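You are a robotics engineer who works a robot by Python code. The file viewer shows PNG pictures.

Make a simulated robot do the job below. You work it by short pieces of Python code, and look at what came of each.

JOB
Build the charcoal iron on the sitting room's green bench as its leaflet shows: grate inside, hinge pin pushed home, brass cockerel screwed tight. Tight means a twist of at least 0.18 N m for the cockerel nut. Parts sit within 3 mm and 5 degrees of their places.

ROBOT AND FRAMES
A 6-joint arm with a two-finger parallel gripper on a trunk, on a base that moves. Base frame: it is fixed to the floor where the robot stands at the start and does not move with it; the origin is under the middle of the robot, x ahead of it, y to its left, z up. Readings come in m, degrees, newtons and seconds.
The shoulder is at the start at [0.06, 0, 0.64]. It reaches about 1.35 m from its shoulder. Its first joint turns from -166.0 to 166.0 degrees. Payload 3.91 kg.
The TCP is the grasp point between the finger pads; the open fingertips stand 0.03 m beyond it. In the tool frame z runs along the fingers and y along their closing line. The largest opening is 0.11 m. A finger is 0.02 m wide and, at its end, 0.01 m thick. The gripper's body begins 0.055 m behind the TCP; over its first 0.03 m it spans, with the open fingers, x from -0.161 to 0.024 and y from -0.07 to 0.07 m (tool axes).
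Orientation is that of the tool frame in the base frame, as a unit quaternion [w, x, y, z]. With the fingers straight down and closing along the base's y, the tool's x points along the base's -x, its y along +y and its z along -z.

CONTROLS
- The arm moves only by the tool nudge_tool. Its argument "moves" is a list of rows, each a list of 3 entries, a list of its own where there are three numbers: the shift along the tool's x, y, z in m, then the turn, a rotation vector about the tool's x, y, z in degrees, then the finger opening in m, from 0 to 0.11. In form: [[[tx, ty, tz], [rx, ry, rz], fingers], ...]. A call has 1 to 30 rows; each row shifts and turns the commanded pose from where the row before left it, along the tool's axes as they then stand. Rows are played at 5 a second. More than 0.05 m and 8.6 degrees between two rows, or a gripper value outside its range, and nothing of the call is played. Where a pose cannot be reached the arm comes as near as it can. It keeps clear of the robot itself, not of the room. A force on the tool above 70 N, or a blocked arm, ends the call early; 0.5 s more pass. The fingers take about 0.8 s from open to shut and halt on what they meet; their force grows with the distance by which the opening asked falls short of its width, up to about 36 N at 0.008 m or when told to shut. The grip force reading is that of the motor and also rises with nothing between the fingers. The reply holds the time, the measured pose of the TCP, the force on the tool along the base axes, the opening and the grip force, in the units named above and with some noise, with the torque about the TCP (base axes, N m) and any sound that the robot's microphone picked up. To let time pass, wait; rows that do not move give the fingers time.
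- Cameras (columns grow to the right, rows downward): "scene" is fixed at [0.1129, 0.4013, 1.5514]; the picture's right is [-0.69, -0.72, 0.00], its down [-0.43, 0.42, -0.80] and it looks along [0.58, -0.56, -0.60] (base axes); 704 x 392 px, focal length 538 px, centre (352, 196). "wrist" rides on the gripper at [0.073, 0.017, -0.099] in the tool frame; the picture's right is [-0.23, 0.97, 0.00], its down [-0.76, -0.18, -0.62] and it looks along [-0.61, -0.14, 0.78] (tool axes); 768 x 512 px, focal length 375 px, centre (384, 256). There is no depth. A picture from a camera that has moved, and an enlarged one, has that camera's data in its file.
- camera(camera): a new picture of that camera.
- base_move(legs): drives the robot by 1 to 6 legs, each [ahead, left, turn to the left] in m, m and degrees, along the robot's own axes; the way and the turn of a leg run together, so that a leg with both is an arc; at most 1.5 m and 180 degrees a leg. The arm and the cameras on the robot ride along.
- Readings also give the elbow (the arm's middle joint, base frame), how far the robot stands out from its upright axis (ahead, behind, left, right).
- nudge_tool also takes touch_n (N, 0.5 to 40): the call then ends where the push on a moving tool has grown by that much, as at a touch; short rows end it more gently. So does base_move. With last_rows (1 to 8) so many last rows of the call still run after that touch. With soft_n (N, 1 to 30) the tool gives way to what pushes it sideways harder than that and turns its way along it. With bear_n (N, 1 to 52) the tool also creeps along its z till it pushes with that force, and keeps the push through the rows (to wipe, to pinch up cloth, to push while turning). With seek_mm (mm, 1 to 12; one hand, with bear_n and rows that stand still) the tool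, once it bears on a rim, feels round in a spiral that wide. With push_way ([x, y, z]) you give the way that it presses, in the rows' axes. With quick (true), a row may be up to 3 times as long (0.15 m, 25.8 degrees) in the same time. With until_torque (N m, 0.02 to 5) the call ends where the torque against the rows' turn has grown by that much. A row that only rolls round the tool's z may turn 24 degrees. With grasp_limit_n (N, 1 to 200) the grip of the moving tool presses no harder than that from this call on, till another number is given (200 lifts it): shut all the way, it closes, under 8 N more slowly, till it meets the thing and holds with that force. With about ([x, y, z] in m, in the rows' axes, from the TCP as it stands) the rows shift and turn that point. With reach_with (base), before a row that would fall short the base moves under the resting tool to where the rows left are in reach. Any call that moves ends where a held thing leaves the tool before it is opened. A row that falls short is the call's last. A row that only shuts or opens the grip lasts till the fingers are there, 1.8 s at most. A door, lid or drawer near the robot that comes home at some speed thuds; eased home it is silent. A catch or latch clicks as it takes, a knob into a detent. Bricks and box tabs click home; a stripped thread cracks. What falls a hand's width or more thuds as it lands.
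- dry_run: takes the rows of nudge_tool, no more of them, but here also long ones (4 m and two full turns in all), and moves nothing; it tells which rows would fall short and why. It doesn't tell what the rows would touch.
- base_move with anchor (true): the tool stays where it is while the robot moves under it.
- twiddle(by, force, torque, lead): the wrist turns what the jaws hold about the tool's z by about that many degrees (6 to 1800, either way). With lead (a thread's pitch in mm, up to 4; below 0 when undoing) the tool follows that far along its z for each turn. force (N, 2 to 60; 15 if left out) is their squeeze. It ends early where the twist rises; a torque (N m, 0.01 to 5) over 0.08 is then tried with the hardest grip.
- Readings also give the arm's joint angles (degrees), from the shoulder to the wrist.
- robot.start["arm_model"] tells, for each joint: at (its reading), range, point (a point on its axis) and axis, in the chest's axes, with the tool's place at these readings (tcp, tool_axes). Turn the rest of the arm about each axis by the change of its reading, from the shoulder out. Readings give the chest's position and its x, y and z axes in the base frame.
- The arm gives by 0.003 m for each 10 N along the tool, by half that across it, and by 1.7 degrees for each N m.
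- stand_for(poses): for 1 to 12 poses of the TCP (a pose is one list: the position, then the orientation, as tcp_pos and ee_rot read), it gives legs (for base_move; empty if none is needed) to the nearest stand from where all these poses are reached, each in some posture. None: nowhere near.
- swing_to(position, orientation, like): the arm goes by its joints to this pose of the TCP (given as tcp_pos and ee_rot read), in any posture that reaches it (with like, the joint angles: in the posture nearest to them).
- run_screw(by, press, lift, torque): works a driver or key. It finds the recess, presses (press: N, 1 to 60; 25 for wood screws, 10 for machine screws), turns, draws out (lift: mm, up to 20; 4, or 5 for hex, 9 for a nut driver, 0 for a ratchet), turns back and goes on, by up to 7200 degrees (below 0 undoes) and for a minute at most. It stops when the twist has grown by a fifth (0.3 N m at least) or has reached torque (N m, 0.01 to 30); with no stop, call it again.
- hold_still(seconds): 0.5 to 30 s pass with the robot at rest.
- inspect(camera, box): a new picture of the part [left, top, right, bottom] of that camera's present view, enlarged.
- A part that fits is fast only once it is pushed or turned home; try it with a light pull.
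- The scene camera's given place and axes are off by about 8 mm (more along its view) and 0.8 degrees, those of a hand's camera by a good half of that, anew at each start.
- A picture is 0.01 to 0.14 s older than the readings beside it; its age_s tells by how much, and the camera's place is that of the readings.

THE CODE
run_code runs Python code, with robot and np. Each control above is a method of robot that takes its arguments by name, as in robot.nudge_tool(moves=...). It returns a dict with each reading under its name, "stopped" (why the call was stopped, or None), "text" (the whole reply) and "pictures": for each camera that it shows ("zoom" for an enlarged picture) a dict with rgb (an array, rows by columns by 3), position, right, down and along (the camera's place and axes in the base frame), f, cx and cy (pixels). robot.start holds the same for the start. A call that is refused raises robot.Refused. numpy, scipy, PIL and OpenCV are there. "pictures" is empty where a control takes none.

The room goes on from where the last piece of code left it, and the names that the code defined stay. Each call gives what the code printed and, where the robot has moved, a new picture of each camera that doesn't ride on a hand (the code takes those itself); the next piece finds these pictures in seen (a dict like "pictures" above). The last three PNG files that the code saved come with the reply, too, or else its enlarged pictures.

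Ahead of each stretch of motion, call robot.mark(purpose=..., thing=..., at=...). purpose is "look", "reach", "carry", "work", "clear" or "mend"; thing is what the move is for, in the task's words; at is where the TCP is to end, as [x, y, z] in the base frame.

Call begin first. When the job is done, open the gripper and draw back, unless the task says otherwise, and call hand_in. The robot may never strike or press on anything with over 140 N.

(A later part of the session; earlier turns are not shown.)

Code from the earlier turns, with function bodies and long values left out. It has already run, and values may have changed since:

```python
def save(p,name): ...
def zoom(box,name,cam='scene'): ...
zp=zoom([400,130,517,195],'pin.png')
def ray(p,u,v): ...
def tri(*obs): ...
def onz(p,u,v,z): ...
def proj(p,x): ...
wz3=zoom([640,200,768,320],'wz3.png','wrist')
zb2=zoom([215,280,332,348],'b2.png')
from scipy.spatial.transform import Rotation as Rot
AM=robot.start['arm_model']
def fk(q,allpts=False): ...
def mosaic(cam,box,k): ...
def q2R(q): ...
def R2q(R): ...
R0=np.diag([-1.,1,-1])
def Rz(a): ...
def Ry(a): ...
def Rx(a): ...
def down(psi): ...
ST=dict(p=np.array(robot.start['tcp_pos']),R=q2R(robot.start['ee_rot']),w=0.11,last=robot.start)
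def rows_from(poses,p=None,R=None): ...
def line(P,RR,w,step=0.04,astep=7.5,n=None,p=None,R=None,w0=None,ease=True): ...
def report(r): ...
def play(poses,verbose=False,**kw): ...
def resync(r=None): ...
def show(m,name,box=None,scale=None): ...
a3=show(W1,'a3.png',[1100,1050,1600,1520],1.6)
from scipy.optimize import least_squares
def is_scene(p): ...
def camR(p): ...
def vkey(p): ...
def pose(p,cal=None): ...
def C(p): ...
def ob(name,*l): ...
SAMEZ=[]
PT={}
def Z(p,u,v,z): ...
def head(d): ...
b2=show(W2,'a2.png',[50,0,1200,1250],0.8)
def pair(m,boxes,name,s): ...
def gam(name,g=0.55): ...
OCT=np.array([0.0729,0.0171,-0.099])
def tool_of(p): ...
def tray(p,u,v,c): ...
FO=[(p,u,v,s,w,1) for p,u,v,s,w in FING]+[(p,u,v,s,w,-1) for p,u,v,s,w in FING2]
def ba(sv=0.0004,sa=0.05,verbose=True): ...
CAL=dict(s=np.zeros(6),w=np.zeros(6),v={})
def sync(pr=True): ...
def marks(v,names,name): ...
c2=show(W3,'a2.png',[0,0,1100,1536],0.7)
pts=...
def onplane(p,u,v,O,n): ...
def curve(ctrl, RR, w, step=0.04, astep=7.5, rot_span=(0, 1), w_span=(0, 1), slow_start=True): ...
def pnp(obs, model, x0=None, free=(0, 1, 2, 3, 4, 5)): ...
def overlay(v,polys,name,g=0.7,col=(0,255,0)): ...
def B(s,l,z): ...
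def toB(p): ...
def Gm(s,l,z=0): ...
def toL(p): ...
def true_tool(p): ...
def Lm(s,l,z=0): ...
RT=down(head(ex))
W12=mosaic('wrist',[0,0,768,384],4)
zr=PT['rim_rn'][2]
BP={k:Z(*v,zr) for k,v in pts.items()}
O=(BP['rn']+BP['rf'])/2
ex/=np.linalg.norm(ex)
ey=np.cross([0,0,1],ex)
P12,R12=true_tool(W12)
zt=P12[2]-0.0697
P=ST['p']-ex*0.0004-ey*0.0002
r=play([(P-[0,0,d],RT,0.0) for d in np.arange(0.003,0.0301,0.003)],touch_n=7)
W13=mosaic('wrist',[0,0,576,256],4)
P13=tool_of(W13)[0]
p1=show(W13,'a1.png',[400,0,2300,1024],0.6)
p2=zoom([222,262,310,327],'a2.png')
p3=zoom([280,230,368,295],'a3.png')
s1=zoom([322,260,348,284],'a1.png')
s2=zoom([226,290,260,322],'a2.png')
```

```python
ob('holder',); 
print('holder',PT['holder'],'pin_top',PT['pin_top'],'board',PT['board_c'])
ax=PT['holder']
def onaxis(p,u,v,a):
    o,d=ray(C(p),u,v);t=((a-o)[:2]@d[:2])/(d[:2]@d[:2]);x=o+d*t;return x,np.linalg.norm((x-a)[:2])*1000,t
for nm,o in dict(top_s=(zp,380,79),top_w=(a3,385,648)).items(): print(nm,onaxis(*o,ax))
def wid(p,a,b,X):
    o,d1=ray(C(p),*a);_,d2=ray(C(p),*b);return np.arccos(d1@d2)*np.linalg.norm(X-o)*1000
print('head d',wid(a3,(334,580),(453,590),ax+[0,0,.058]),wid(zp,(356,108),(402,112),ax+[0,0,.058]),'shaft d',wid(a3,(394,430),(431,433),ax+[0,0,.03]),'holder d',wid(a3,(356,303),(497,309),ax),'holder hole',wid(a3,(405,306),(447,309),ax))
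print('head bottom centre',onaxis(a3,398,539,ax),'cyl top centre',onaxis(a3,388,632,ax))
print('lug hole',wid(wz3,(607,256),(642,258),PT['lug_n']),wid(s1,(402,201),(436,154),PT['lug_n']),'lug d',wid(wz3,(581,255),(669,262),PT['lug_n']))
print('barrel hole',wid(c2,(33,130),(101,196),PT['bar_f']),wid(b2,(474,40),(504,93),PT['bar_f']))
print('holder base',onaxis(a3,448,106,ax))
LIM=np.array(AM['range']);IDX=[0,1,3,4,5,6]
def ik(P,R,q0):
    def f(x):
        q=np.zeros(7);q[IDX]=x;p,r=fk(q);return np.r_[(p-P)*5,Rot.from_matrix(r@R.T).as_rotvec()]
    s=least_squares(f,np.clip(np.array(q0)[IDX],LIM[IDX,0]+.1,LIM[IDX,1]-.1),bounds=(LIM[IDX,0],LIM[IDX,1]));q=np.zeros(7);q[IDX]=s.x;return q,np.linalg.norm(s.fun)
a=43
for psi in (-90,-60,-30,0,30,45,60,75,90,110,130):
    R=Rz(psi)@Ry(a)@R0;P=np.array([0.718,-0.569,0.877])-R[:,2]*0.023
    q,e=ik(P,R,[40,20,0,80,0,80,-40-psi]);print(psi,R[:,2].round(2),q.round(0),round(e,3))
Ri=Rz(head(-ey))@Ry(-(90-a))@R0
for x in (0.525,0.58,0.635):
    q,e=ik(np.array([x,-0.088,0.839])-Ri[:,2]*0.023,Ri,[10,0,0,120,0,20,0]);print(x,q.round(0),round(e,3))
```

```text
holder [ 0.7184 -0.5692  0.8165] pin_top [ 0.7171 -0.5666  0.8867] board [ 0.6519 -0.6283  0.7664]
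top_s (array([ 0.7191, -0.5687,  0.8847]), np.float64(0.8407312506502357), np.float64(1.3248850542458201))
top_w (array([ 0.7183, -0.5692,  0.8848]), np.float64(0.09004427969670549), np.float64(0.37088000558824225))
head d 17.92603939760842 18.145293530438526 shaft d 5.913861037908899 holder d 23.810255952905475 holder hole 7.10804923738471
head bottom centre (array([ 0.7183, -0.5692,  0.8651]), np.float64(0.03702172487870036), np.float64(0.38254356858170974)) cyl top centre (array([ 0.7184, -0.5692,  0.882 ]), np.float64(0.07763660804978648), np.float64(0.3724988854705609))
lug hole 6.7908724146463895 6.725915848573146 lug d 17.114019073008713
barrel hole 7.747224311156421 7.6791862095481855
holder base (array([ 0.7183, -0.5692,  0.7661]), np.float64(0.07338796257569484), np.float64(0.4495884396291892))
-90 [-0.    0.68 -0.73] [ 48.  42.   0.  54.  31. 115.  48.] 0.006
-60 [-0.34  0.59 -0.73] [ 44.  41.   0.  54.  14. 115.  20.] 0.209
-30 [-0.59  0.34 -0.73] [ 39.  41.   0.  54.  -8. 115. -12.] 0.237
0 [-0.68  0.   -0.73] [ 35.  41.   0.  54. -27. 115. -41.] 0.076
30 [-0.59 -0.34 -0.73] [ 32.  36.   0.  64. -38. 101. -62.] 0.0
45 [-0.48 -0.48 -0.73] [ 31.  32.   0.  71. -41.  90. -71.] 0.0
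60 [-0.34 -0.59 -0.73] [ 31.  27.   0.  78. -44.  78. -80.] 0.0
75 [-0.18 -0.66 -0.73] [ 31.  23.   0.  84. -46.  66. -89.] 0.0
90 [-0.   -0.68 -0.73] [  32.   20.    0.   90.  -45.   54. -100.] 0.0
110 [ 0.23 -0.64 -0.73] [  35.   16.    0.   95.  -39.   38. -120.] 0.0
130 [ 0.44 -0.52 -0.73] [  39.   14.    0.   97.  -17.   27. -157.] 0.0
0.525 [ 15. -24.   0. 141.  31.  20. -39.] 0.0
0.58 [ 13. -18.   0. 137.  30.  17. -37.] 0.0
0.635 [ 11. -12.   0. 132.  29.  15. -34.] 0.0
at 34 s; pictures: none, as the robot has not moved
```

```python
a=48
RP=Rz(90)@Ry(a)@R0
PIN=np.array([0.7184,-0.5692,0.880]);PG=PIN-RP[:,2]*0.0225;PRE=PG-RP[:,2]*0.05
ST['p']=np.array([0.6988,-0.0212,0.910]);P=ST['p']-[0,0,0.002]
robot.mark(purpose='clear',thing='lid',at=[0.699,-0.04,0.97])
r=play([(P,RT,0.028),(P,RT,0.05),(P+[0,0,0.012],RT,0.055),(P+[0,0,0.04],RT,0.055),(P+[0,-0.012,0.068],RT,0.055)])
robot.mark(purpose='reach',thing='hinge pin',at=[float(x) for x in PG])
ps=curve([[0.70,-0.12,1.0],PRE-RP[:,2]*0.12,PRE],RP,0.045,rot_span=(0.22,0.95))
for P_,R_,w in ps: print(P_,(P_+R_@[-0.165,0,-0.055]).round(3))
print(robot.dry_run(moves=rows_from(ps))['text'])
r=play(ps)
W14=mosaic('wrist',[0,0,768,384],4);print(tool_of(W14)[0])
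t1=show(W14,'a1.png',[900,100,2200,1450],0.8)
t2=zoom([222,235,350,345],'a2.png');gam('a2.png',0.7)
```

```text
t 35.9 tcp [ 0.697  -0.0359  0.9763] err mm [-1.8 -2.7  0.3] rot err [ 0.16 -0.   -0.1 ] F [0.1, -0.5, 0.1] T [0.03, 0.02, 0.0] w 0.0553 g 0.0 q [3.2, 4.0, 0.0, 95.4, 0.2, 80.5, -91.2] stopped None
[ 0.6992 -0.0518  0.9803] [0.705 0.113 1.035]
[ 0.7005 -0.0894  0.986 ] [0.706 0.075 1.041]
[ 0.7021 -0.1273  0.9896] [0.707 0.038 1.045]
[ 0.7039 -0.1654  0.9918] [0.709 0.002 1.037]
[ 0.7057 -0.2034  0.9927] [ 0.71  -0.032  1.023]
[ 0.7075 -0.2415  0.9925] [ 0.712 -0.068  1.008]
[ 0.7093 -0.2796  0.991 ] [ 0.713 -0.106  0.991]
[ 0.7112 -0.3175  0.9883] [ 0.714 -0.144  0.973]
[ 0.7129 -0.3554  0.984 ] [ 0.715 -0.184  0.954]
[ 0.7146 -0.393   0.9778] [ 0.716 -0.225  0.932]
[ 0.7161 -0.4301  0.9692] [ 0.717 -0.267  0.909]
[ 0.7174 -0.4662  0.9572] [ 0.718 -0.309  0.883]
[ 0.7183 -0.5002  0.94  ] [ 0.718 -0.349  0.854]
[ 0.7184 -0.5153  0.9285] [ 0.718 -0.364  0.843]
every row is in reach
t 40.0 tcp [ 0.719  -0.5159  0.9256] err mm [ 0.6   -0.578 -2.912] rot err [ 0.27 -0.03 -0.07] F [0.4, 0.6, 0.2] T [0.01, -0.03, -0.02] w 0.0459 g 0.0 q [28.9, 16.7, 0.0, 91.5, -51.0, 56.6, -95.0] stopped None
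[ 0.7205 -0.516   0.9249]
at 40 s; pictures: scene, a1.png, a2.png
```

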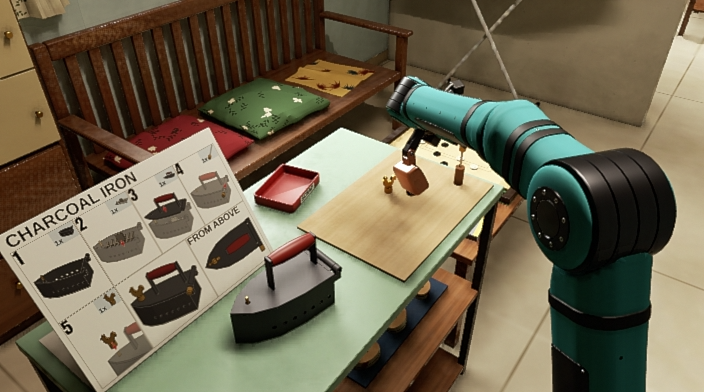

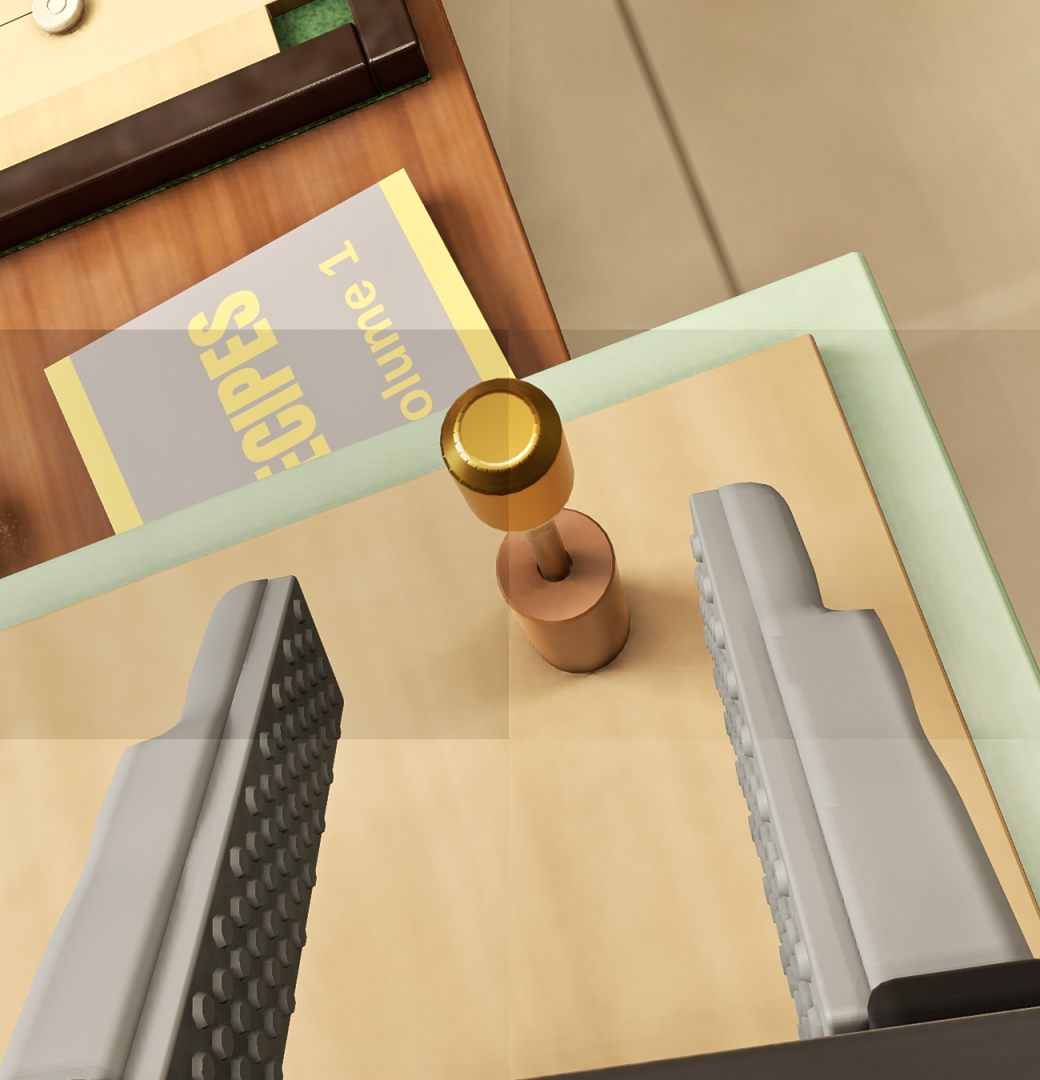

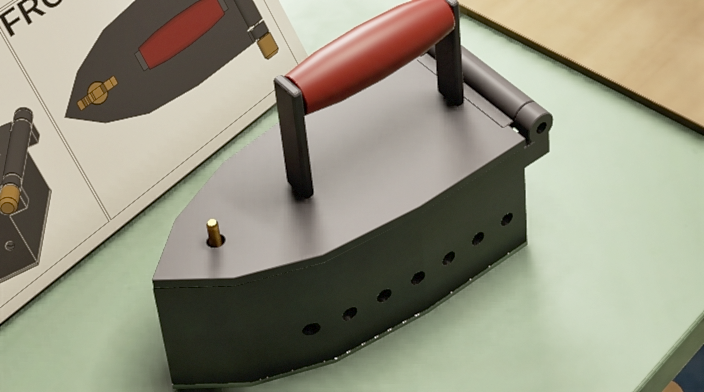

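```python
ob('pin_top',(t1,497,428));ob('holder',(t1,555,565));ob('board_c',(t1,811,335))
ba(sv=0.0008,sa=0.1,verbose=['pin','holder','board','lug'])
P14,R14=true_tool(W14);print(P14,np.degrees(Rot.from_matrix(R14@RP.T).as_rotvec()))
print('head top in tool',R14.T@(PT['pin_top']-P14)*1000,'holder in tool',R14.T@(PT['holder']-P14)*1000)
print('dist check: head d',wid(t1,(440,440),(561,431),PT['pin_top']-[0,0,.003]),'holder d',wid(t1,(496,570),(616,559),PT['holder']))
u1=zoom([322,260,348,284],'a1.png');gam('a1.png',0.55)
u2=zoom([226,290,260,322],'a2.png');gam('a2.png',0.55)
```

```text
cost 140.5 dof 129 finger [-0.3767 -0.1649 -0.5918 -0.1047]
scene [1.3 6.2 0.1] [0.58 0.32 0.56] wrist [-1.2 -4.9  1.1] [ 0.    0.57 -0.13] sd [0.3 0.6 0.9] [0.1  0.09 0.08]
  view [ 0.303 -0.419  1.168] [-0.23 -0.23  0.88] [ 0.028 -0.051 -0.055]
  view [ 0.576 -0.303  1.102] [ 0.58 -0.83 -0.53] [ 0.025 -0.014  0.012]
  view [ 0.679 -0.093  1.031] [0.65 0.   0.19] [-0.017 -0.018 -0.008]
  view [ 0.681 -0.096  1.043] [0.31 0.3  0.65] [ 0.031 -0.047  0.061]
  view [ 0.69  -0.255  1.005] [0.61 0.64 0.62] [-0.094  0.017 -0.001]
  view [ 0.703 -0.492  1.045] [-0.67  0.01 -0.16] [ 0.02   0.03  -0.023]
  view [0.714 0.033 1.018] [-0.4  -1.04 -1.  ] [ 0.042  0.023 -0.047]
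  view [0.719 0.066 1.01 ] [ 0.11  0.47 -0.22] [0.039 0.001 0.018]
  view [ 0.821 -0.232  1.008] [-0.32 -0.43 -0.15] [0.159 0.002 0.12 ]
  view [ 0.824 -0.234  0.916] [-0.58  1.08 -0.2 ] [-0.105 -0.015 -0.079]
board_c [ 0.653  -0.6291  0.7661] sd [0.7 1.  1.5] res [0.28 0.47 0.08]
holder [ 0.7193 -0.5694  0.8165] sd [0.7 0.8 1.4] res [0.38 0.15 0.08 0.06]
pin_top [ 0.7194 -0.5694  0.8847] sd [0.7 0.9 1.5] res [0.57 0.34 0.02]
lug_n [ 0.6479 -0.09    0.8397] sd [0.7 0.6 1.3] res [0.05 0.06]
g_sp7a [ 0.8238 -0.3506  0.7801] sd [0.5 0.6 1.3] res [0.95 0.37]
[ 0.7198 -0.516   0.9247] [ 0.3089  0.0038 -0.0969]
head top in tool [ 6.3996  0.2589 66.3715] holder in tool [-44.029    0.3899 112.3422]
dist check: head d 17.580151849939256 holder d 23.82715231031143
at 40 s; pictures: a1.png, a2.png
```

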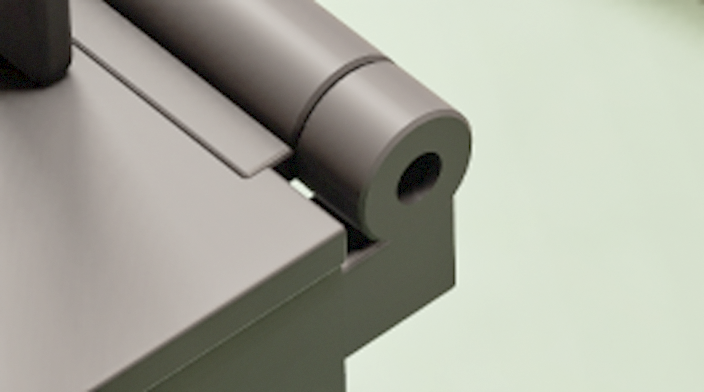

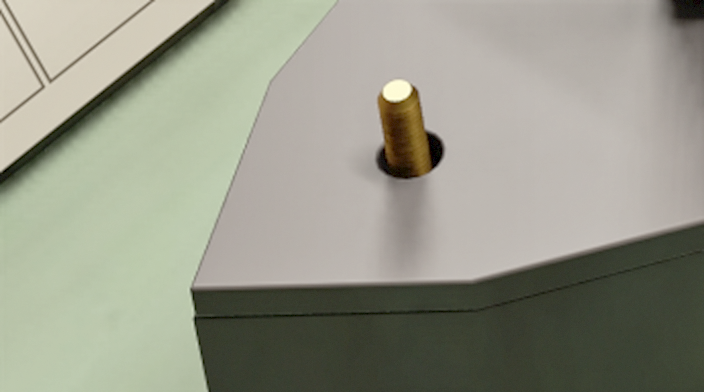

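```python
P=ST['p']+RP@np.array([0.0027,0.0003,0.0472])
r=play(line(P,RP,0.028,step=0.016))
W15=mosaic('wrist',[192,128,576,384],4);print(tool_of(W15)[0])
t3=show(W15,'a1.png',[350,50,1200,900],1.2)
```

```text
t 41.3 tcp [ 0.7181 -0.5498  0.8957] err mm [-0.      2.4051 -3.2355] rot err [ 0.09 -0.07 -0.15] F [-0.1, -0.1, 0.0] T [-0.02, 0.02, 0.01] w 0.0277 g 0.1 q [31.2, 18.9, 0.0, 91.6, -52.1, 53.4, -94.5] stopped None
[ 0.7186 -0.5503  0.8966]
at 41 s; pictures: scene, a1.png
```

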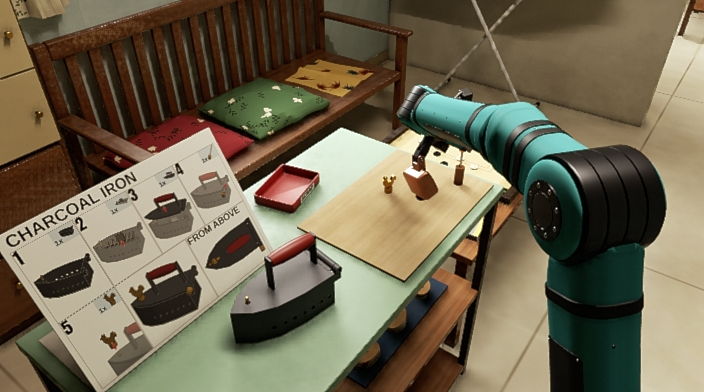

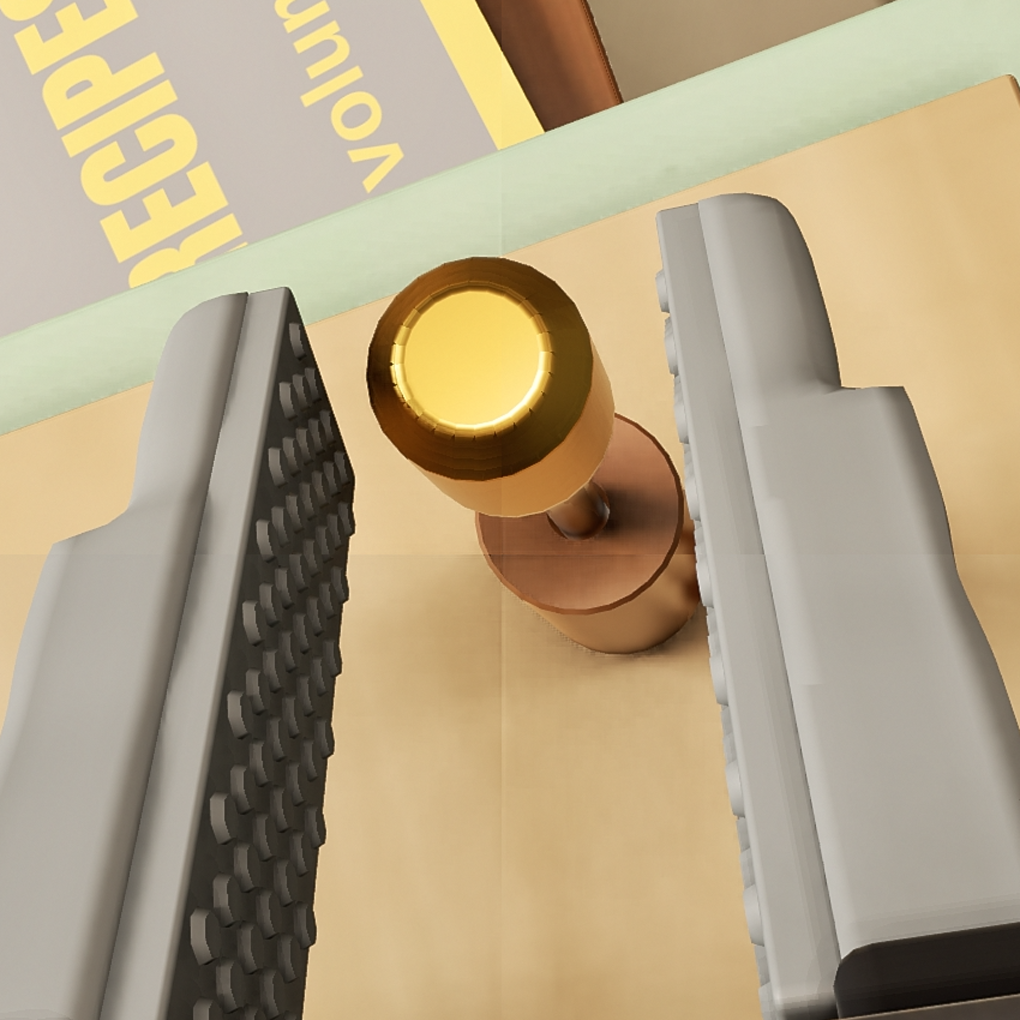

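```python
ob('pin_top',(t3,472,357));ob('holder',(t3,579,511));ob('board_c',(t3,1010,75))
FO+= [(t3,291,287,-1,0.0278,1),(t3,656,212,1,0.0278,1),(t1,296,576,-1,0.045,1),(t1,690,495,1,0.045,1)]
ba(sv=0.0008,sa=0.1,verbose=['pin','holder','board','lug'])
P15,R15=true_tool(W15);print(P15,np.degrees(Rot.from_matrix(R15@RP.T).as_rotvec()))
print('head top in tool',R15.T@(PT['pin_top']-P15)*1000,'holder in tool',R15.T@(PT['holder']-P15)*1000)
print('head d',wid(t3,(367,372),(594,366),PT['pin_top']-[0,0,.003]),'holder d',wid(t3,(474,520),(685,505),PT['holder']))
```

```text
cost 150.5 dof 143 finger [-0.3754 -0.1331 -0.6934 -0.1168]
scene [1.  6.3 0.3] [0.6  0.34 0.56] wrist [-1.2 -4.9  1.1] [-0.01  0.57 -0.12] sd [0.2 0.6 0.8] [0.1  0.08 0.07]
  view [ 0.303 -0.419  1.168] [-0.28 -0.22  0.9 ] [ 0.02  -0.047 -0.047]
  view [ 0.576 -0.303  1.102] [ 0.59 -0.79 -0.54] [ 0.023 -0.012  0.018]
  view [ 0.679 -0.093  1.031] [ 0.65 -0.02  0.21] [-0.018 -0.019 -0.006]
  view [ 0.681 -0.096  1.043] [0.32 0.28 0.66] [ 0.03  -0.048  0.062]
  view [ 0.69  -0.255  1.005] [0.66 0.66 0.64] [-0.094  0.015  0.001]
  view [ 0.701 -0.526  1.017] [-0.16  0.11 -0.27] [ 0.026  0.006 -0.026]
  view [ 0.703 -0.492  1.045] [-0.65 -0.08 -0.02] [-0.     0.03  -0.002]
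  view [0.714 0.033 1.018] [-0.34 -1.05 -1.  ] [ 0.043  0.019 -0.041]
  view [0.719 0.066 1.01 ] [ 0.1   0.47 -0.22] [0.039 0.001 0.018]
  view [ 0.821 -0.232  1.008] [-0.3  -0.44 -0.12] [0.159 0.003 0.123]
  view [ 0.824 -0.234  0.916] [-0.54  1.04 -0.14] [-0.106 -0.015 -0.077]
board_c [ 0.6531 -0.6294  0.7661] sd [0.6 0.9 1.4] res [0.29 0.56 0.06 0.13]
holder [ 0.7193 -0.5693  0.8167] sd [0.5 0.7 1.3] res [0.42 0.25 0.07 0.09 0.1 ]
pin_top [ 0.7195 -0.5695  0.8848] sd [0.5 0.8 1.3] res [0.58 0.32 0.03 0.01]
lug_n [ 0.648  -0.0901  0.8398] sd [0.7 0.6 1.2] res [0.05 0.05]
g_sp7a [ 0.8238 -0.3506  0.7803] sd [0.5 0.6 1.2] res [0.95 0.38]
[ 0.7185 -0.5502  0.8964] [ 0.1779 -0.0995 -0.1993]
head top in tool [ 4.3785 -1.085  22.0961] holder in tool [-46.1434  -0.7916  67.6683]
head d 17.73844851102286 holder d 23.954340743482216
at 41 s; pictures: none, as the robot has not moved
```

```python
P=ST['p']+RP@np.array([0.0006,-0.0010,0.0028])
r=play([(P,RP,0.024),(P,RP,0.020),(P,RP,0.0),(P,RP,0.0)])
W16=mosaic('wrist',[192,128,576,384],4);print(tool_of(W16)[0])
t4=show(W16,'a1.png',[350,50,1200,900],1.2)
t5=zoom([420,130,500,195],'a2.png')
```

```text
t 42.5 tcp [ 0.7188 -0.5534  0.8968] err mm [-0.3     1.2874 -0.7078] rot err [0.27 0.03 0.07] F [1.0, -0.5, 0.4] T [0.04, -0.02, -0.01] w 0.0164 g 35.9 q [31.4, 19.1, 0.0, 91.2, -51.9, 53.4, -94.9] stopped None
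[ 0.7199 -0.5547  0.8955]
at 43 s; pictures: scene, a1.png, a2.png
```

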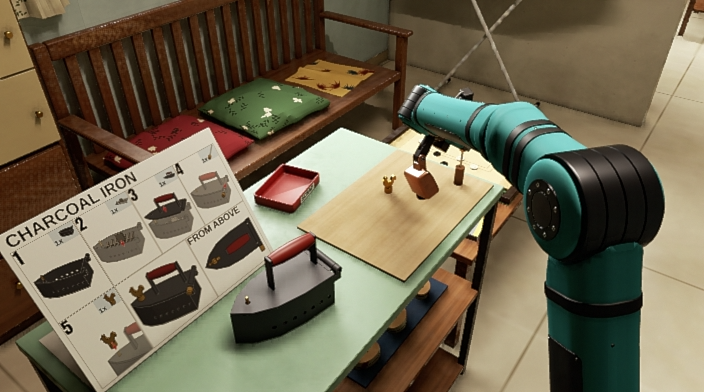

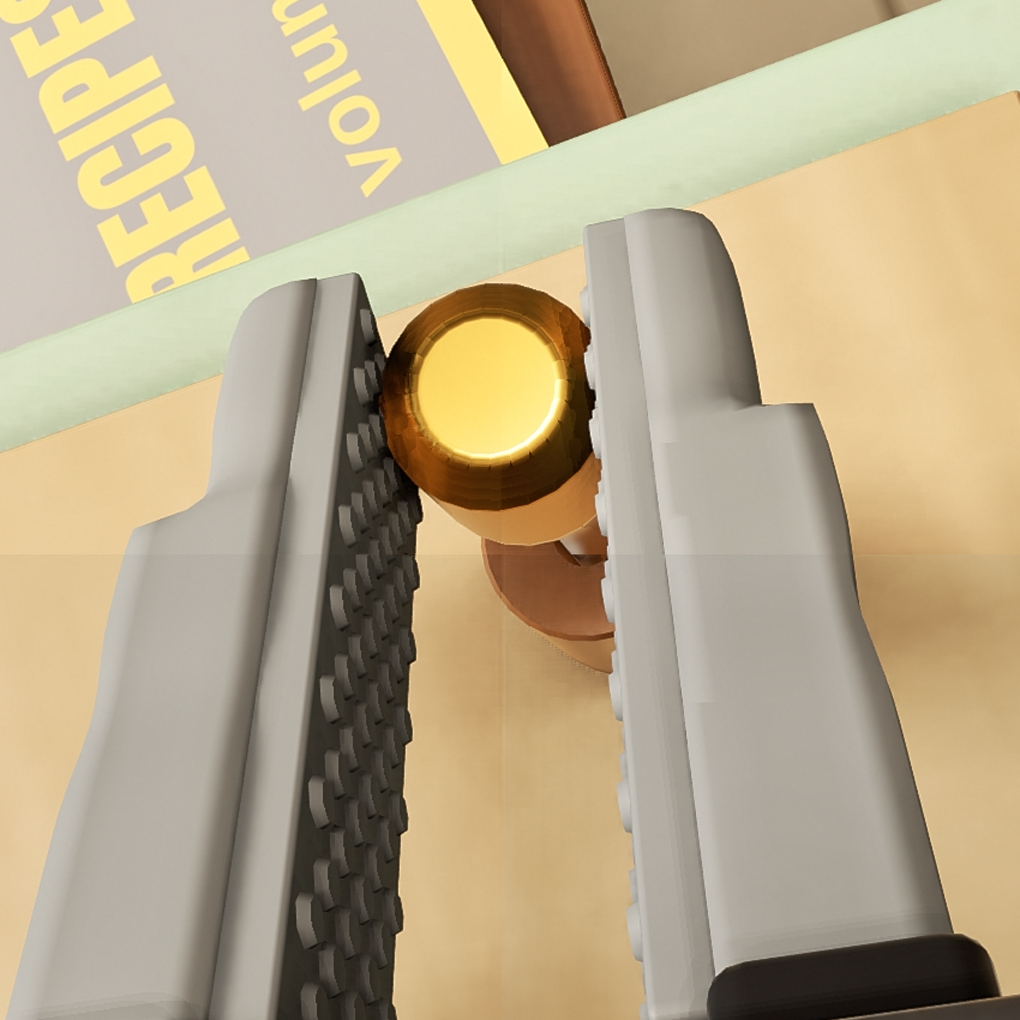

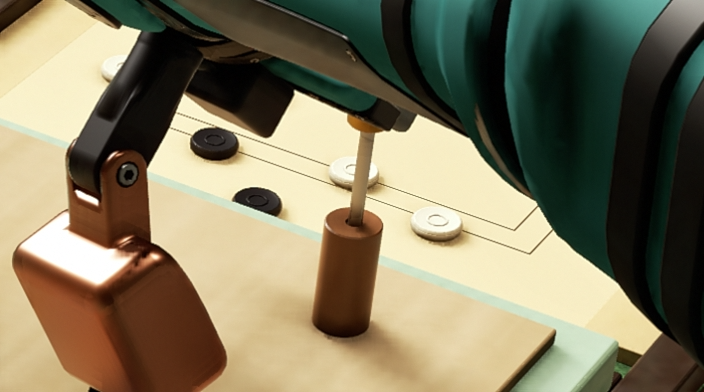

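```python
robot.mark(purpose='carry',thing='hinge pin',at=[0.62,-0.089,0.856])
P=ST['p'].copy()
r=play([(P+[0,0,d],RP,0.0) for d in (0.004,0.011,0.020,0.030,0.040,0.050,0.060,0.068)])
W17=mosaic('wrist',[192,128,576,384],4);print(tool_of(W17)[0])
t6=show(W17,'a1.png',[350,50,1200,900],1.2)
t7=zoom([420,120,500,190],'a2.png')
```

```text
t 44.7 tcp [ 0.7177 -0.5556  0.9649] err mm [-1.4    -0.9126 -0.6078] rot err [ 0.31  0.08 -0.21] F [-0.5, 0.2, 0.1] T [0.05, -0.03, -0.01] w 0.0164 g 36.2 q [31.5, 17.7, 0.0, 85.7, -48.2, 57.8, -101.3] stopped None
[ 0.719  -0.5544  0.9662]
at 45 s; pictures: scene, a1.png, a2.png
```

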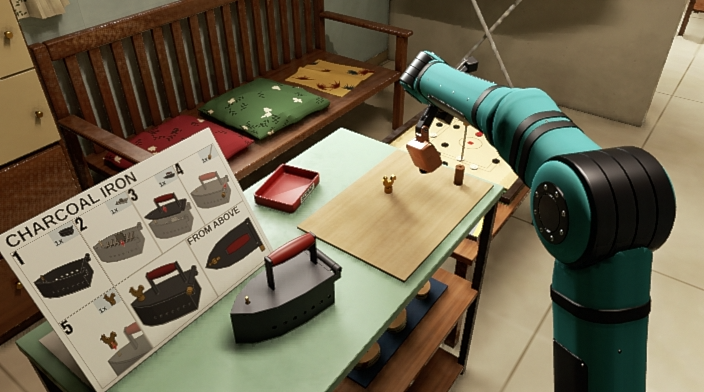

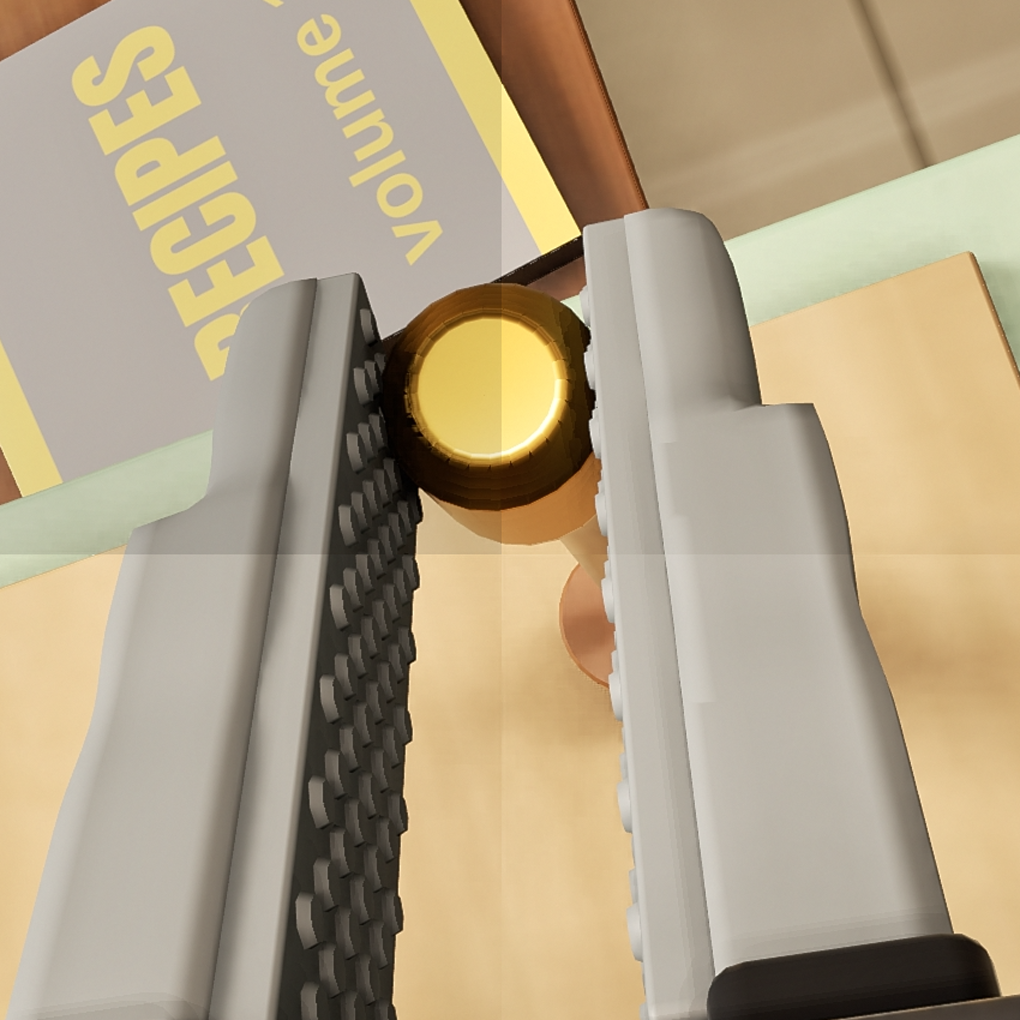

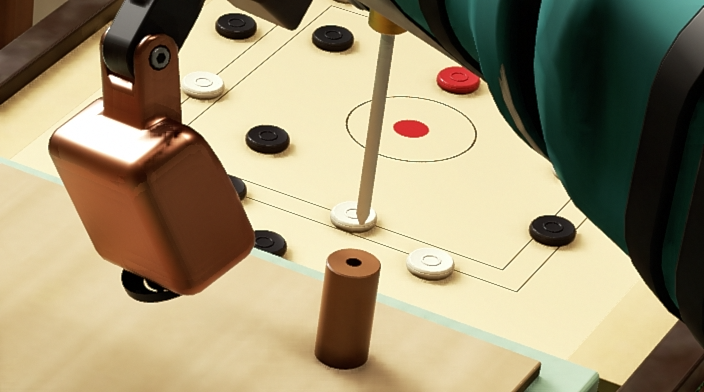

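```python
t8=zoom([448,148,474,172],'a1.png')
P17,R17=tool_of(W17);P17=(P17+np.array(r['tcp_pos']))/2
o,d=tray(t6,490,387,CAL['w']);ht=o+d*(0-o[1])/d[1];print('head top on y=0',ht*1000)
# depth from the size of the head
o,d1=tray(t6,490,283,CAL['w']);o,d2=tray(t6,500,510,CAL['w']);D=0.01775/np.arccos(d1@d2)*np.cos(np.radians(17))**0;print('dist',D)
print('tip',onaxis(t7,361,225,np.array([0.7193,-0.5693,0])))
HT=np.array([0.0038,0,0.0195]);o,d=tray(t6,490,387,CAL['w']);HT=o+d*((HT-o)@d);print('HT',HT*1000)
PD=RP.T@np.array([0,0,-1.]);print(PD,P17+R17@HT)
```

```text
head top on y=0 [ 2.9295  0.     19.7307]
dist 0.14178438222904868
tip (array([ 0.7183, -0.57  ,  0.8366]), np.float64(1.2313063047394475), np.float64(1.3492783903635635))
HT [ 3.2812  0.0796 19.1802]
[-0.7431  0.      0.6691] [ 0.7182 -0.5714  0.955 ]
at 45 s; pictures: a1.png
```

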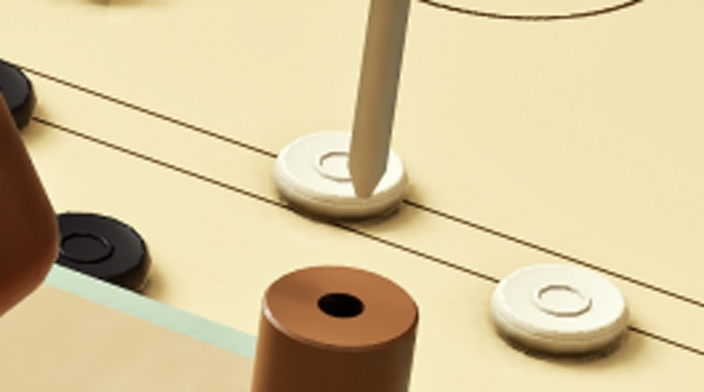

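```python
zr=PT['rim_rn'][2]
BP={k:Z(*v,zr) for k,v in pts.items()}
O=(BP['rn']+BP['rf'])/2;ex=BP['tip']-O;ex/=np.linalg.norm(ex);ey=np.cross([0,0,1],ex);print(O,head(ex),head(BP['rn']-BP['rf'])-90)
hd=(head(ex)+head(BP['rn']-BP['rf'])-90)/2-90
dI=Rz(hd)@[1,0,0];RI=Rz(hd)@Ry(-(90-a))@R0;print(RI@PD,dI)
TIP=HT+PD*0.1185
LUG=PT['lug_n'].copy()
PI=LUG-dI*0.012-RI@TIP;print(PI)
ST['p']=np.array([0.7185,-0.5548,0.9655])
ps=curve([[0.70,-0.53,1.01],[0.56,-0.33,1.00],PI+[-0.03,-0.05,0.06],PI],RI,0.0,rot_span=(0.04,0.92),astep=7.0)
q=np.array(r['joint angles'])
for P_,R_,w in ps:
    q,e=ik(P_,R_,q);print(P_.round(3),'tip',(P_+R_@TIP).round(3),'brk',(P_+R_@[-0.165,0,-0.055]).round(3),'cam',(P_+R_@OCT).round(3),q.round(0),round(e,3))
print(robot.dry_run(moves=rows_from(ps))['text'])
```

```text
[ 0.6982 -0.0788  0.8339] 88.37071561072867 88.1006285673611
[ 0.9995 -0.0308  0.    ] [ 0.9995 -0.0308  0.    ]
[ 0.5072 -0.0858  0.8563]
[ 0.709 -0.542  0.977] tip [ 0.709 -0.558  0.848] brk [ 0.709 -0.39   0.891] cam [ 0.692 -0.517  1.097] [  31.   17.    0.   87.  -49.   58. -101.] 0.0
[ 0.693 -0.519  0.985] tip [ 0.701 -0.527  0.855] brk [ 0.709 -0.363  0.909] cam [ 0.67  -0.5    1.105] [ 31.  14.   0.  88. -44.  60. -98.] 0.0
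[ 0.678 -0.495  0.988] tip [ 0.694 -0.495  0.859] brk [ 0.71  -0.336  0.925] cam [ 0.647 -0.483  1.107] [ 30.  12.   0.  90. -39.  61. -95.] 0.0
[ 0.663 -0.471  0.989] tip [ 0.689 -0.464  0.862] brk [ 0.71  -0.311  0.94 ] cam [ 0.624 -0.465  1.107] [ 30.  10.   0.  91. -35.  62. -92.] 0.0
[ 0.648 -0.447  0.988] tip [ 0.683 -0.434  0.864] brk [ 0.709 -0.288  0.954] cam [ 0.601 -0.446  1.103] [ 30.   8.   0.  93. -30.  63. -88.] 0.0
[ 0.633 -0.423  0.986] tip [ 0.678 -0.404  0.866] brk [ 0.707 -0.267  0.968] cam [ 0.578 -0.426  1.098] [ 30.   5.   0.  96. -26.  63. -84.] 0.0
[ 0.619 -0.399  0.983] tip [ 0.674 -0.375  0.868] brk [ 0.705 -0.248  0.981] cam [ 0.555 -0.405  1.09 ] [ 30.   3.   0.  98. -22.  63. -80.] 0.0
[ 0.605 -0.374  0.98 ] tip [ 0.67  -0.347  0.87 ] brk [ 0.701 -0.23   0.994] cam [ 0.534 -0.383  1.081] [ 30.   1.   0. 101. -17.  62. -76.] 0.0
[ 0.591 -0.35   0.975] tip [ 0.666 -0.32   0.873] brk [ 0.696 -0.214  1.006] cam [ 0.513 -0.36   1.07 ] [ 30.  -2.   0. 104. -13.  61. -72.] 0.0
[ 0.578 -0.325  0.969] tip [ 0.662 -0.295  0.875] brk [ 0.689 -0.2    1.017] cam [ 0.492 -0.336  1.058] [ 30.  -4.   0. 107.  -8.  59. -69.] 0.0
[ 0.566 -0.301  0.963] tip [ 0.658 -0.27   0.877] brk [ 0.681 -0.188  1.027] cam [ 0.473 -0.311  1.045] [ 29.  -7.   0. 110.  -4.  57. -65.] 0.0
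[ 0.554 -0.276  0.956] tip [ 0.654 -0.247  0.878] brk [ 0.672 -0.176  1.036] cam [ 0.455 -0.284  1.03 ] [ 29.  -9.   0. 113.   0.  55. -61.] 0.0
[ 0.543 -0.251  0.948] tip [ 0.65  -0.224  0.88 ] brk [ 0.661 -0.166  1.042] cam [ 0.438 -0.257  1.014] [ 29. -12.   0. 117.   4.  52. -58.] 0.0
[ 0.532 -0.226  0.939] tip [ 0.646 -0.203  0.88 ] brk [ 0.649 -0.156  1.047] cam [ 0.423 -0.229  0.997] [ 28. -14.   0. 120.   8.  49. -54.] 0.0
[ 0.523 -0.202  0.929] tip [ 0.642 -0.183  0.88 ] brk [ 0.635 -0.148  1.05 ] cam [ 0.409 -0.2    0.979] [ 27. -17.   0. 124.  13.  46. -50.] 0.0
[ 0.514 -0.177  0.918] tip [ 0.638 -0.164  0.879] brk [ 0.621 -0.14   1.05 ] cam [ 0.398 -0.171  0.96 ] [ 26. -19.   0. 127.  17.  42. -46.] 0.0
[ 0.507 -0.152  0.905] tip [ 0.634 -0.146  0.876] brk [ 0.607 -0.132  1.046] cam [ 0.389 -0.14   0.94 ] [ 24. -22.   0. 131.  20.  38. -43.] 0.0
[ 0.503 -0.128  0.891] tip [ 0.631 -0.129  0.871] brk [ 0.593 -0.124  1.04 ] cam [ 0.383 -0.11   0.919] [ 22. -23.   0. 135.  24.  32. -38.] 0.0
[ 0.503 -0.099  0.87 ] tip [ 0.631 -0.103  0.854] brk [ 0.588 -0.102  1.021] cam [ 0.383 -0.079  0.895] [ 17. -24.   0. 138.  23.  27. -32.] 0.0
[ 0.507 -0.086  0.856] tip [ 0.636 -0.09   0.84 ] brk [ 0.593 -0.088  1.008] cam [ 0.387 -0.065  0.881] [ 15. -23.   0. 139.  21.  25. -29.] 0.0
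every row is in reach
at 45 s; pictures: scene
```

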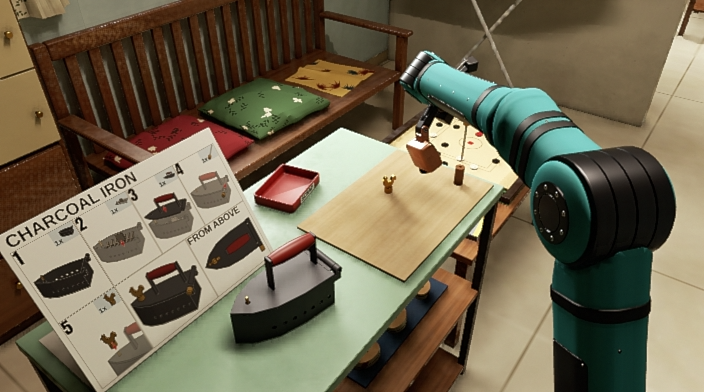

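```python
r=play(ps)
W18=mosaic('wrist',[192,128,576,384],4);print(tool_of(W18)[0])
v1=show(W18,'a1.png',[350,50,1200,900],1.2);gam('a1.png',0.7)
v2=zoom([322,255,412,325],'a2.png');gam('a2.png',0.7)
v3=zoom([324,260,364,286],'a3.png');gam('a3.png',0.6)
```

```text
t 49.9 tcp [ 0.5072 -0.0863  0.8576] err mm [ 0.0496 -0.4811  1.3118] rot err [0.26 0.16 0.14] F [0.0, -0.4, -1.6] T [0.01, 0.04, 0.01] w 0.0164 g 36.2 q [15.0, -23.5, 0.0, 138.6, 21.3, 25.3, -29.2] stopped None
[ 0.5079 -0.0855  0.8566]
at 50 s; pictures: scene, a1.png, a2.png, a3.png
```

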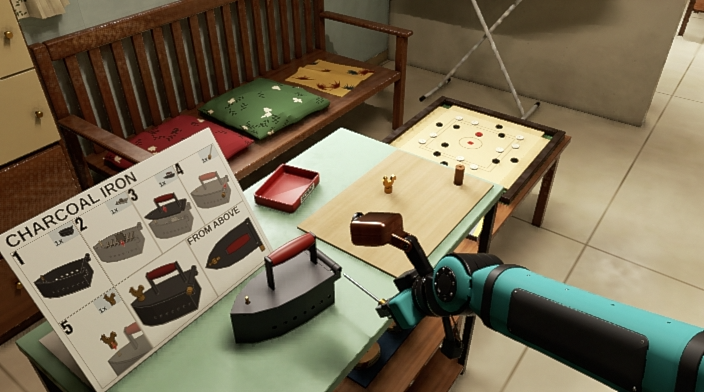

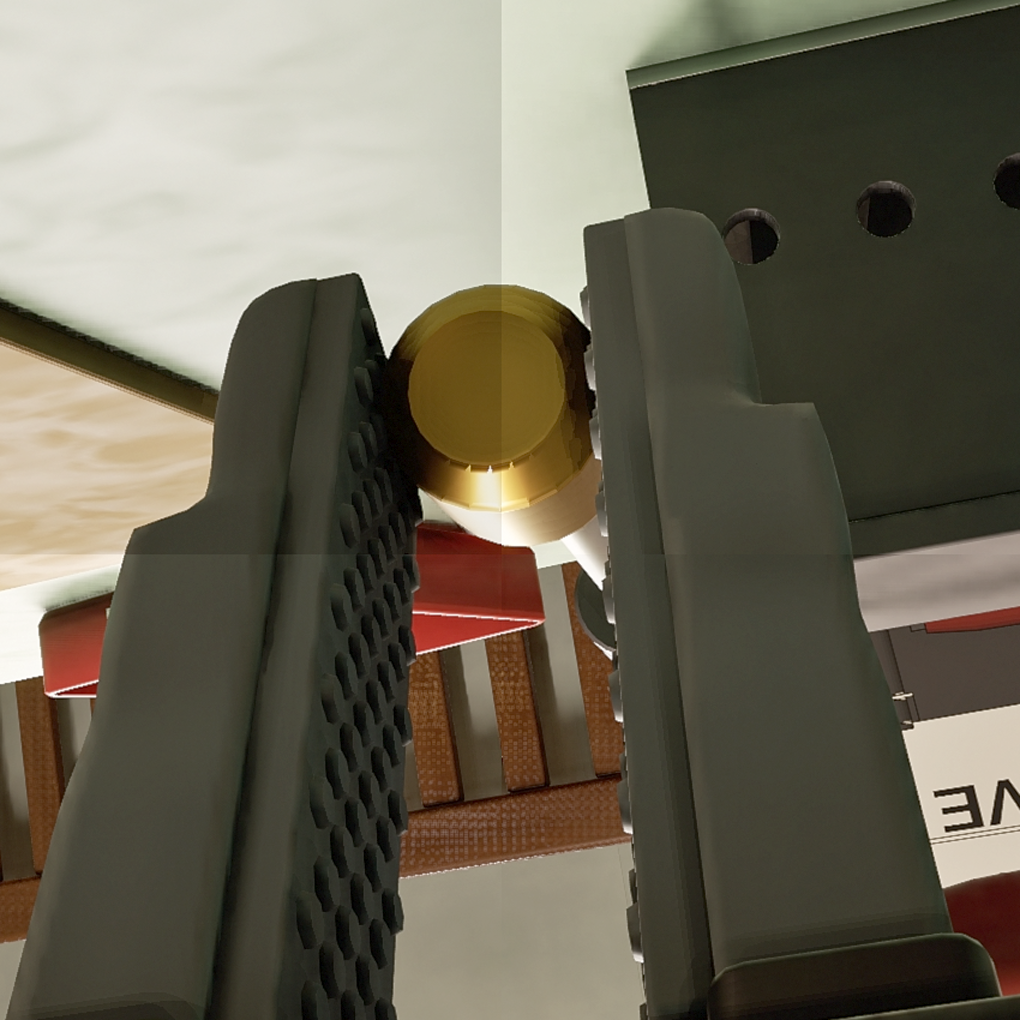

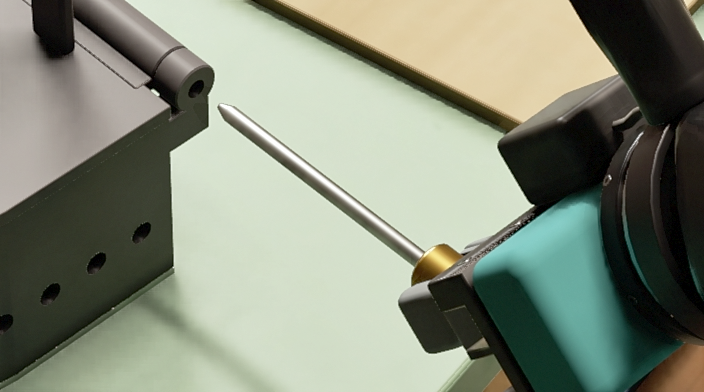

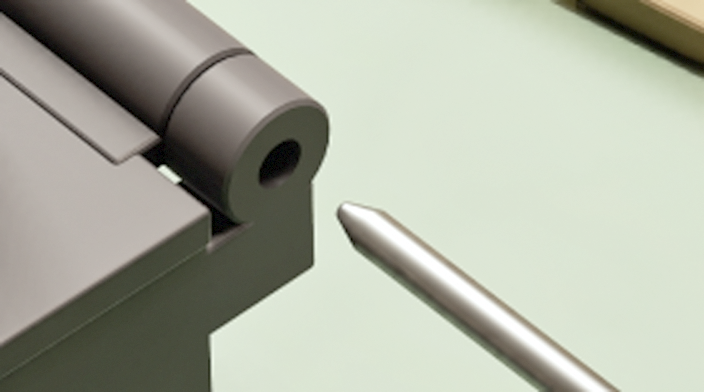

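```python
ob('vent1',(v1,751,236),(v2,141.5,232.5));ob('vent2',(v1,885,208),(zb2,628,126),(wz3,672,121),(v2,96,263))
ob('b_corner',(v1,631,90),(wz3,481,90))
ob('lug_n',(v3,279.5,162))
SAMEZ[1]=['vent1','vent2','vent3']
ba(sv=0.0008,sa=0.1,verbose=['vent','b_corner','lug'])
P18,R18=true_tool(W18);LUG=PT['lug_n'].copy();sI=np.cross([0,0,1],dI)
def toH(p): return (np.array([(p-LUG)@dI,(p-LUG)@sI,p[2]-LUG[2]])*1000).round(2)
print('model tip',toH(P18+R18@TIP),'head top',toH(P18+R18@HT),'dir',R18@PD-dI)
for nm,o in dict(tip=(v3,343,209),taper_end=(v3,368,230),shaft1=(v3,591,391),shaft2=(v2,400,243),shaft3=(v2,421,259)).items():
    print(nm,toH(onplane(*o,P18,R18[:,1])),'on s=0',toH(onplane(*o,LUG,sI)))
# overlay: the bore's axis and the pin model in both views
overlay(v2,[[LUG+dI*0.02,LUG-dI*0.12]],'a2.png',0.8)
v4=zoom([372,262,412,290],'a1.png','wrist');
circ=lambda c,r:[c+r*(np.cos(t)*sI+np.sin(t)*np.array([0,0,1.])) for t in np.linspace(0,2*np.pi,60)]
overlay(v4,[circ(LUG,0.0086),circ(LUG,0.0034),circ(LUG-dI*0.018,0.003),circ(LUG-dI*0.05,0.003)],'a1.png',0.6)
```

```text
cost 152.8 dof 156 finger [-0.3782 -0.1439 -0.5936 -0.1218]
scene [1.1 6.5 0.1] [0.6  0.34 0.56] wrist [-1.2 -5.   1.2] [-0.02  0.56 -0.12] sd [0.2 0.6 0.7] [0.1  0.08 0.07]
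  view [ 0.303 -0.419  1.168] [-0.3  -0.18  0.83] [ 0.008 -0.042 -0.047]
  view [ 0.388 -0.065  0.882] [-0.01 -0.09  0.27] [ 0.    -0.018 -0.007]
  view [ 0.576 -0.303  1.102] [ 0.56 -0.8  -0.53] [ 0.025 -0.012  0.019]
  view [ 0.679 -0.093  1.031] [ 0.62 -0.03  0.19] [-0.019 -0.016 -0.005]
  view [ 0.681 -0.096  1.043] [0.28 0.27 0.64] [ 0.029 -0.044  0.063]
  view [ 0.69  -0.255  1.005] [0.67 0.65 0.62] [-0.094  0.014  0.002]
  view [ 0.701 -0.526  1.017] [-0.17  0.11 -0.27] [ 0.026  0.007 -0.026]
  view [ 0.703 -0.492  1.045] [-0.67 -0.08 -0.02] [-0.001  0.032 -0.002]
  view [0.714 0.033 1.018] [-0.29 -0.99 -1.04] [ 0.046  0.016 -0.042]
  view [0.719 0.066 1.01 ] [ 0.12  0.53 -0.24] [0.043 0.001 0.021]
  view [ 0.821 -0.232  1.008] [-0.26 -0.45 -0.15] [ 0.159 -0.001  0.125]
  view [ 0.824 -0.234  0.916] [-0.5   1.03 -0.2 ] [-0.105 -0.018 -0.076]
lug_n [ 0.648  -0.09    0.8393] sd [0.6 0.5 1. ] res [0.23 0.04 0.26]
vent1 [ 0.6488 -0.0639  0.789 ] sd [0.6 0.5 1. ] res [0.37 0.12 0.09 0.11]
vent3 [ 0.65   -0.0238  0.7889] sd [0.7 0.6 1. ] res [0.14 0.26]
g_sp7a [ 0.8239 -0.3507  0.78  ] sd [0.5 0.5 1. ] res [0.95 0.38]
vent2 [ 0.6493 -0.0438  0.789 ] sd [0.6 0.5 1. ] res [0.11 0.14 0.2  0.16]
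b_corner [ 0.6489 -0.0775  0.7621] sd [0.9 0.6 1. ] res [0.03 0.09]
model tip [-11.32   0.22   0.79] head top [-129.82    0.3     1.14] dir [-0.     -0.0007 -0.003 ]
tip [-11.83   0.14   0.13] on s=0 [-11.67   0.    -0.08]
taper_end [-16.41   0.15  -0.16] on s=0 [-16.24  -0.    -0.38]
shaft1 [-56.18   0.17   1.7 ] on s=0 [-56.01   0.     1.46]
shaft2 [-96.44   0.2    0.85] on s=0 [-96.25  -0.     0.55]
shaft3 [-105.75    0.21    0.93] on s=0 [-105.56   -0.      0.63]
at 50 s; pictures: a2.png, a1.png
```

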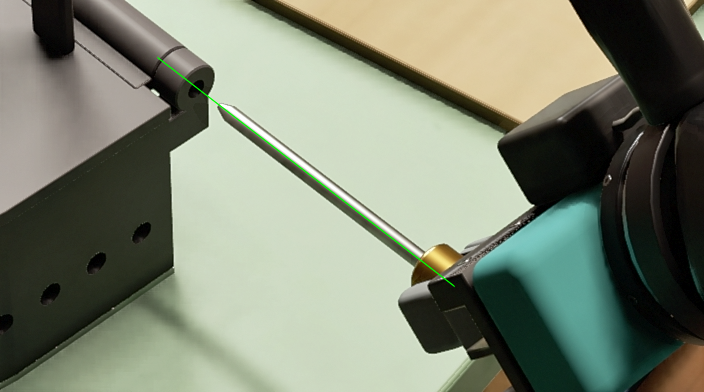

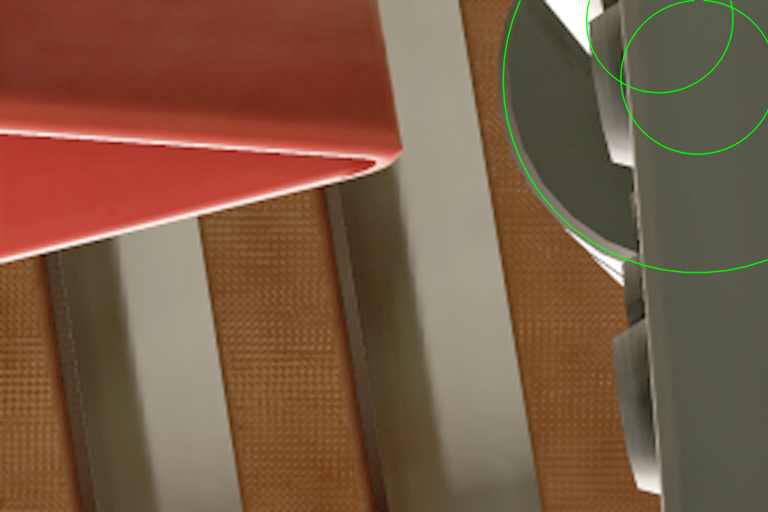

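```python
robot.mark(purpose='work',thing='hinge pin',at=[float(x) for x in PI+dI*0.110])
P0=ST['p']-[0,0,0.0003]
r=play([(P0+dI*d,RI,0.0) for d in np.arange(0.004,0.0521,0.004)],touch_n=5)
v2=zoom([300,240,412,325],'a2.png');gam('a2.png',0.7)
v3=zoom([324,260,364,286],'a3.png');gam('a3.png',0.6)
v1=zoom([265,140,442,317],'a1.png','wrist')
```

```text
t 52.9 tcp [ 0.5602 -0.0873  0.8571] err mm [1.0743 0.1199 1.1118] rot err [ 0.16 -0.46 -0.26] F [-0.7, -1.8, -0.5] T [-0.03, 0.05, -0.17] w 0.0165 g 36.2 q [12.9, -17.9, 0.0, 135.1, 20.3, 22.1, -26.9] stopped None
at 53 s; pictures: scene, a2.png, a3.png, a1.png
```

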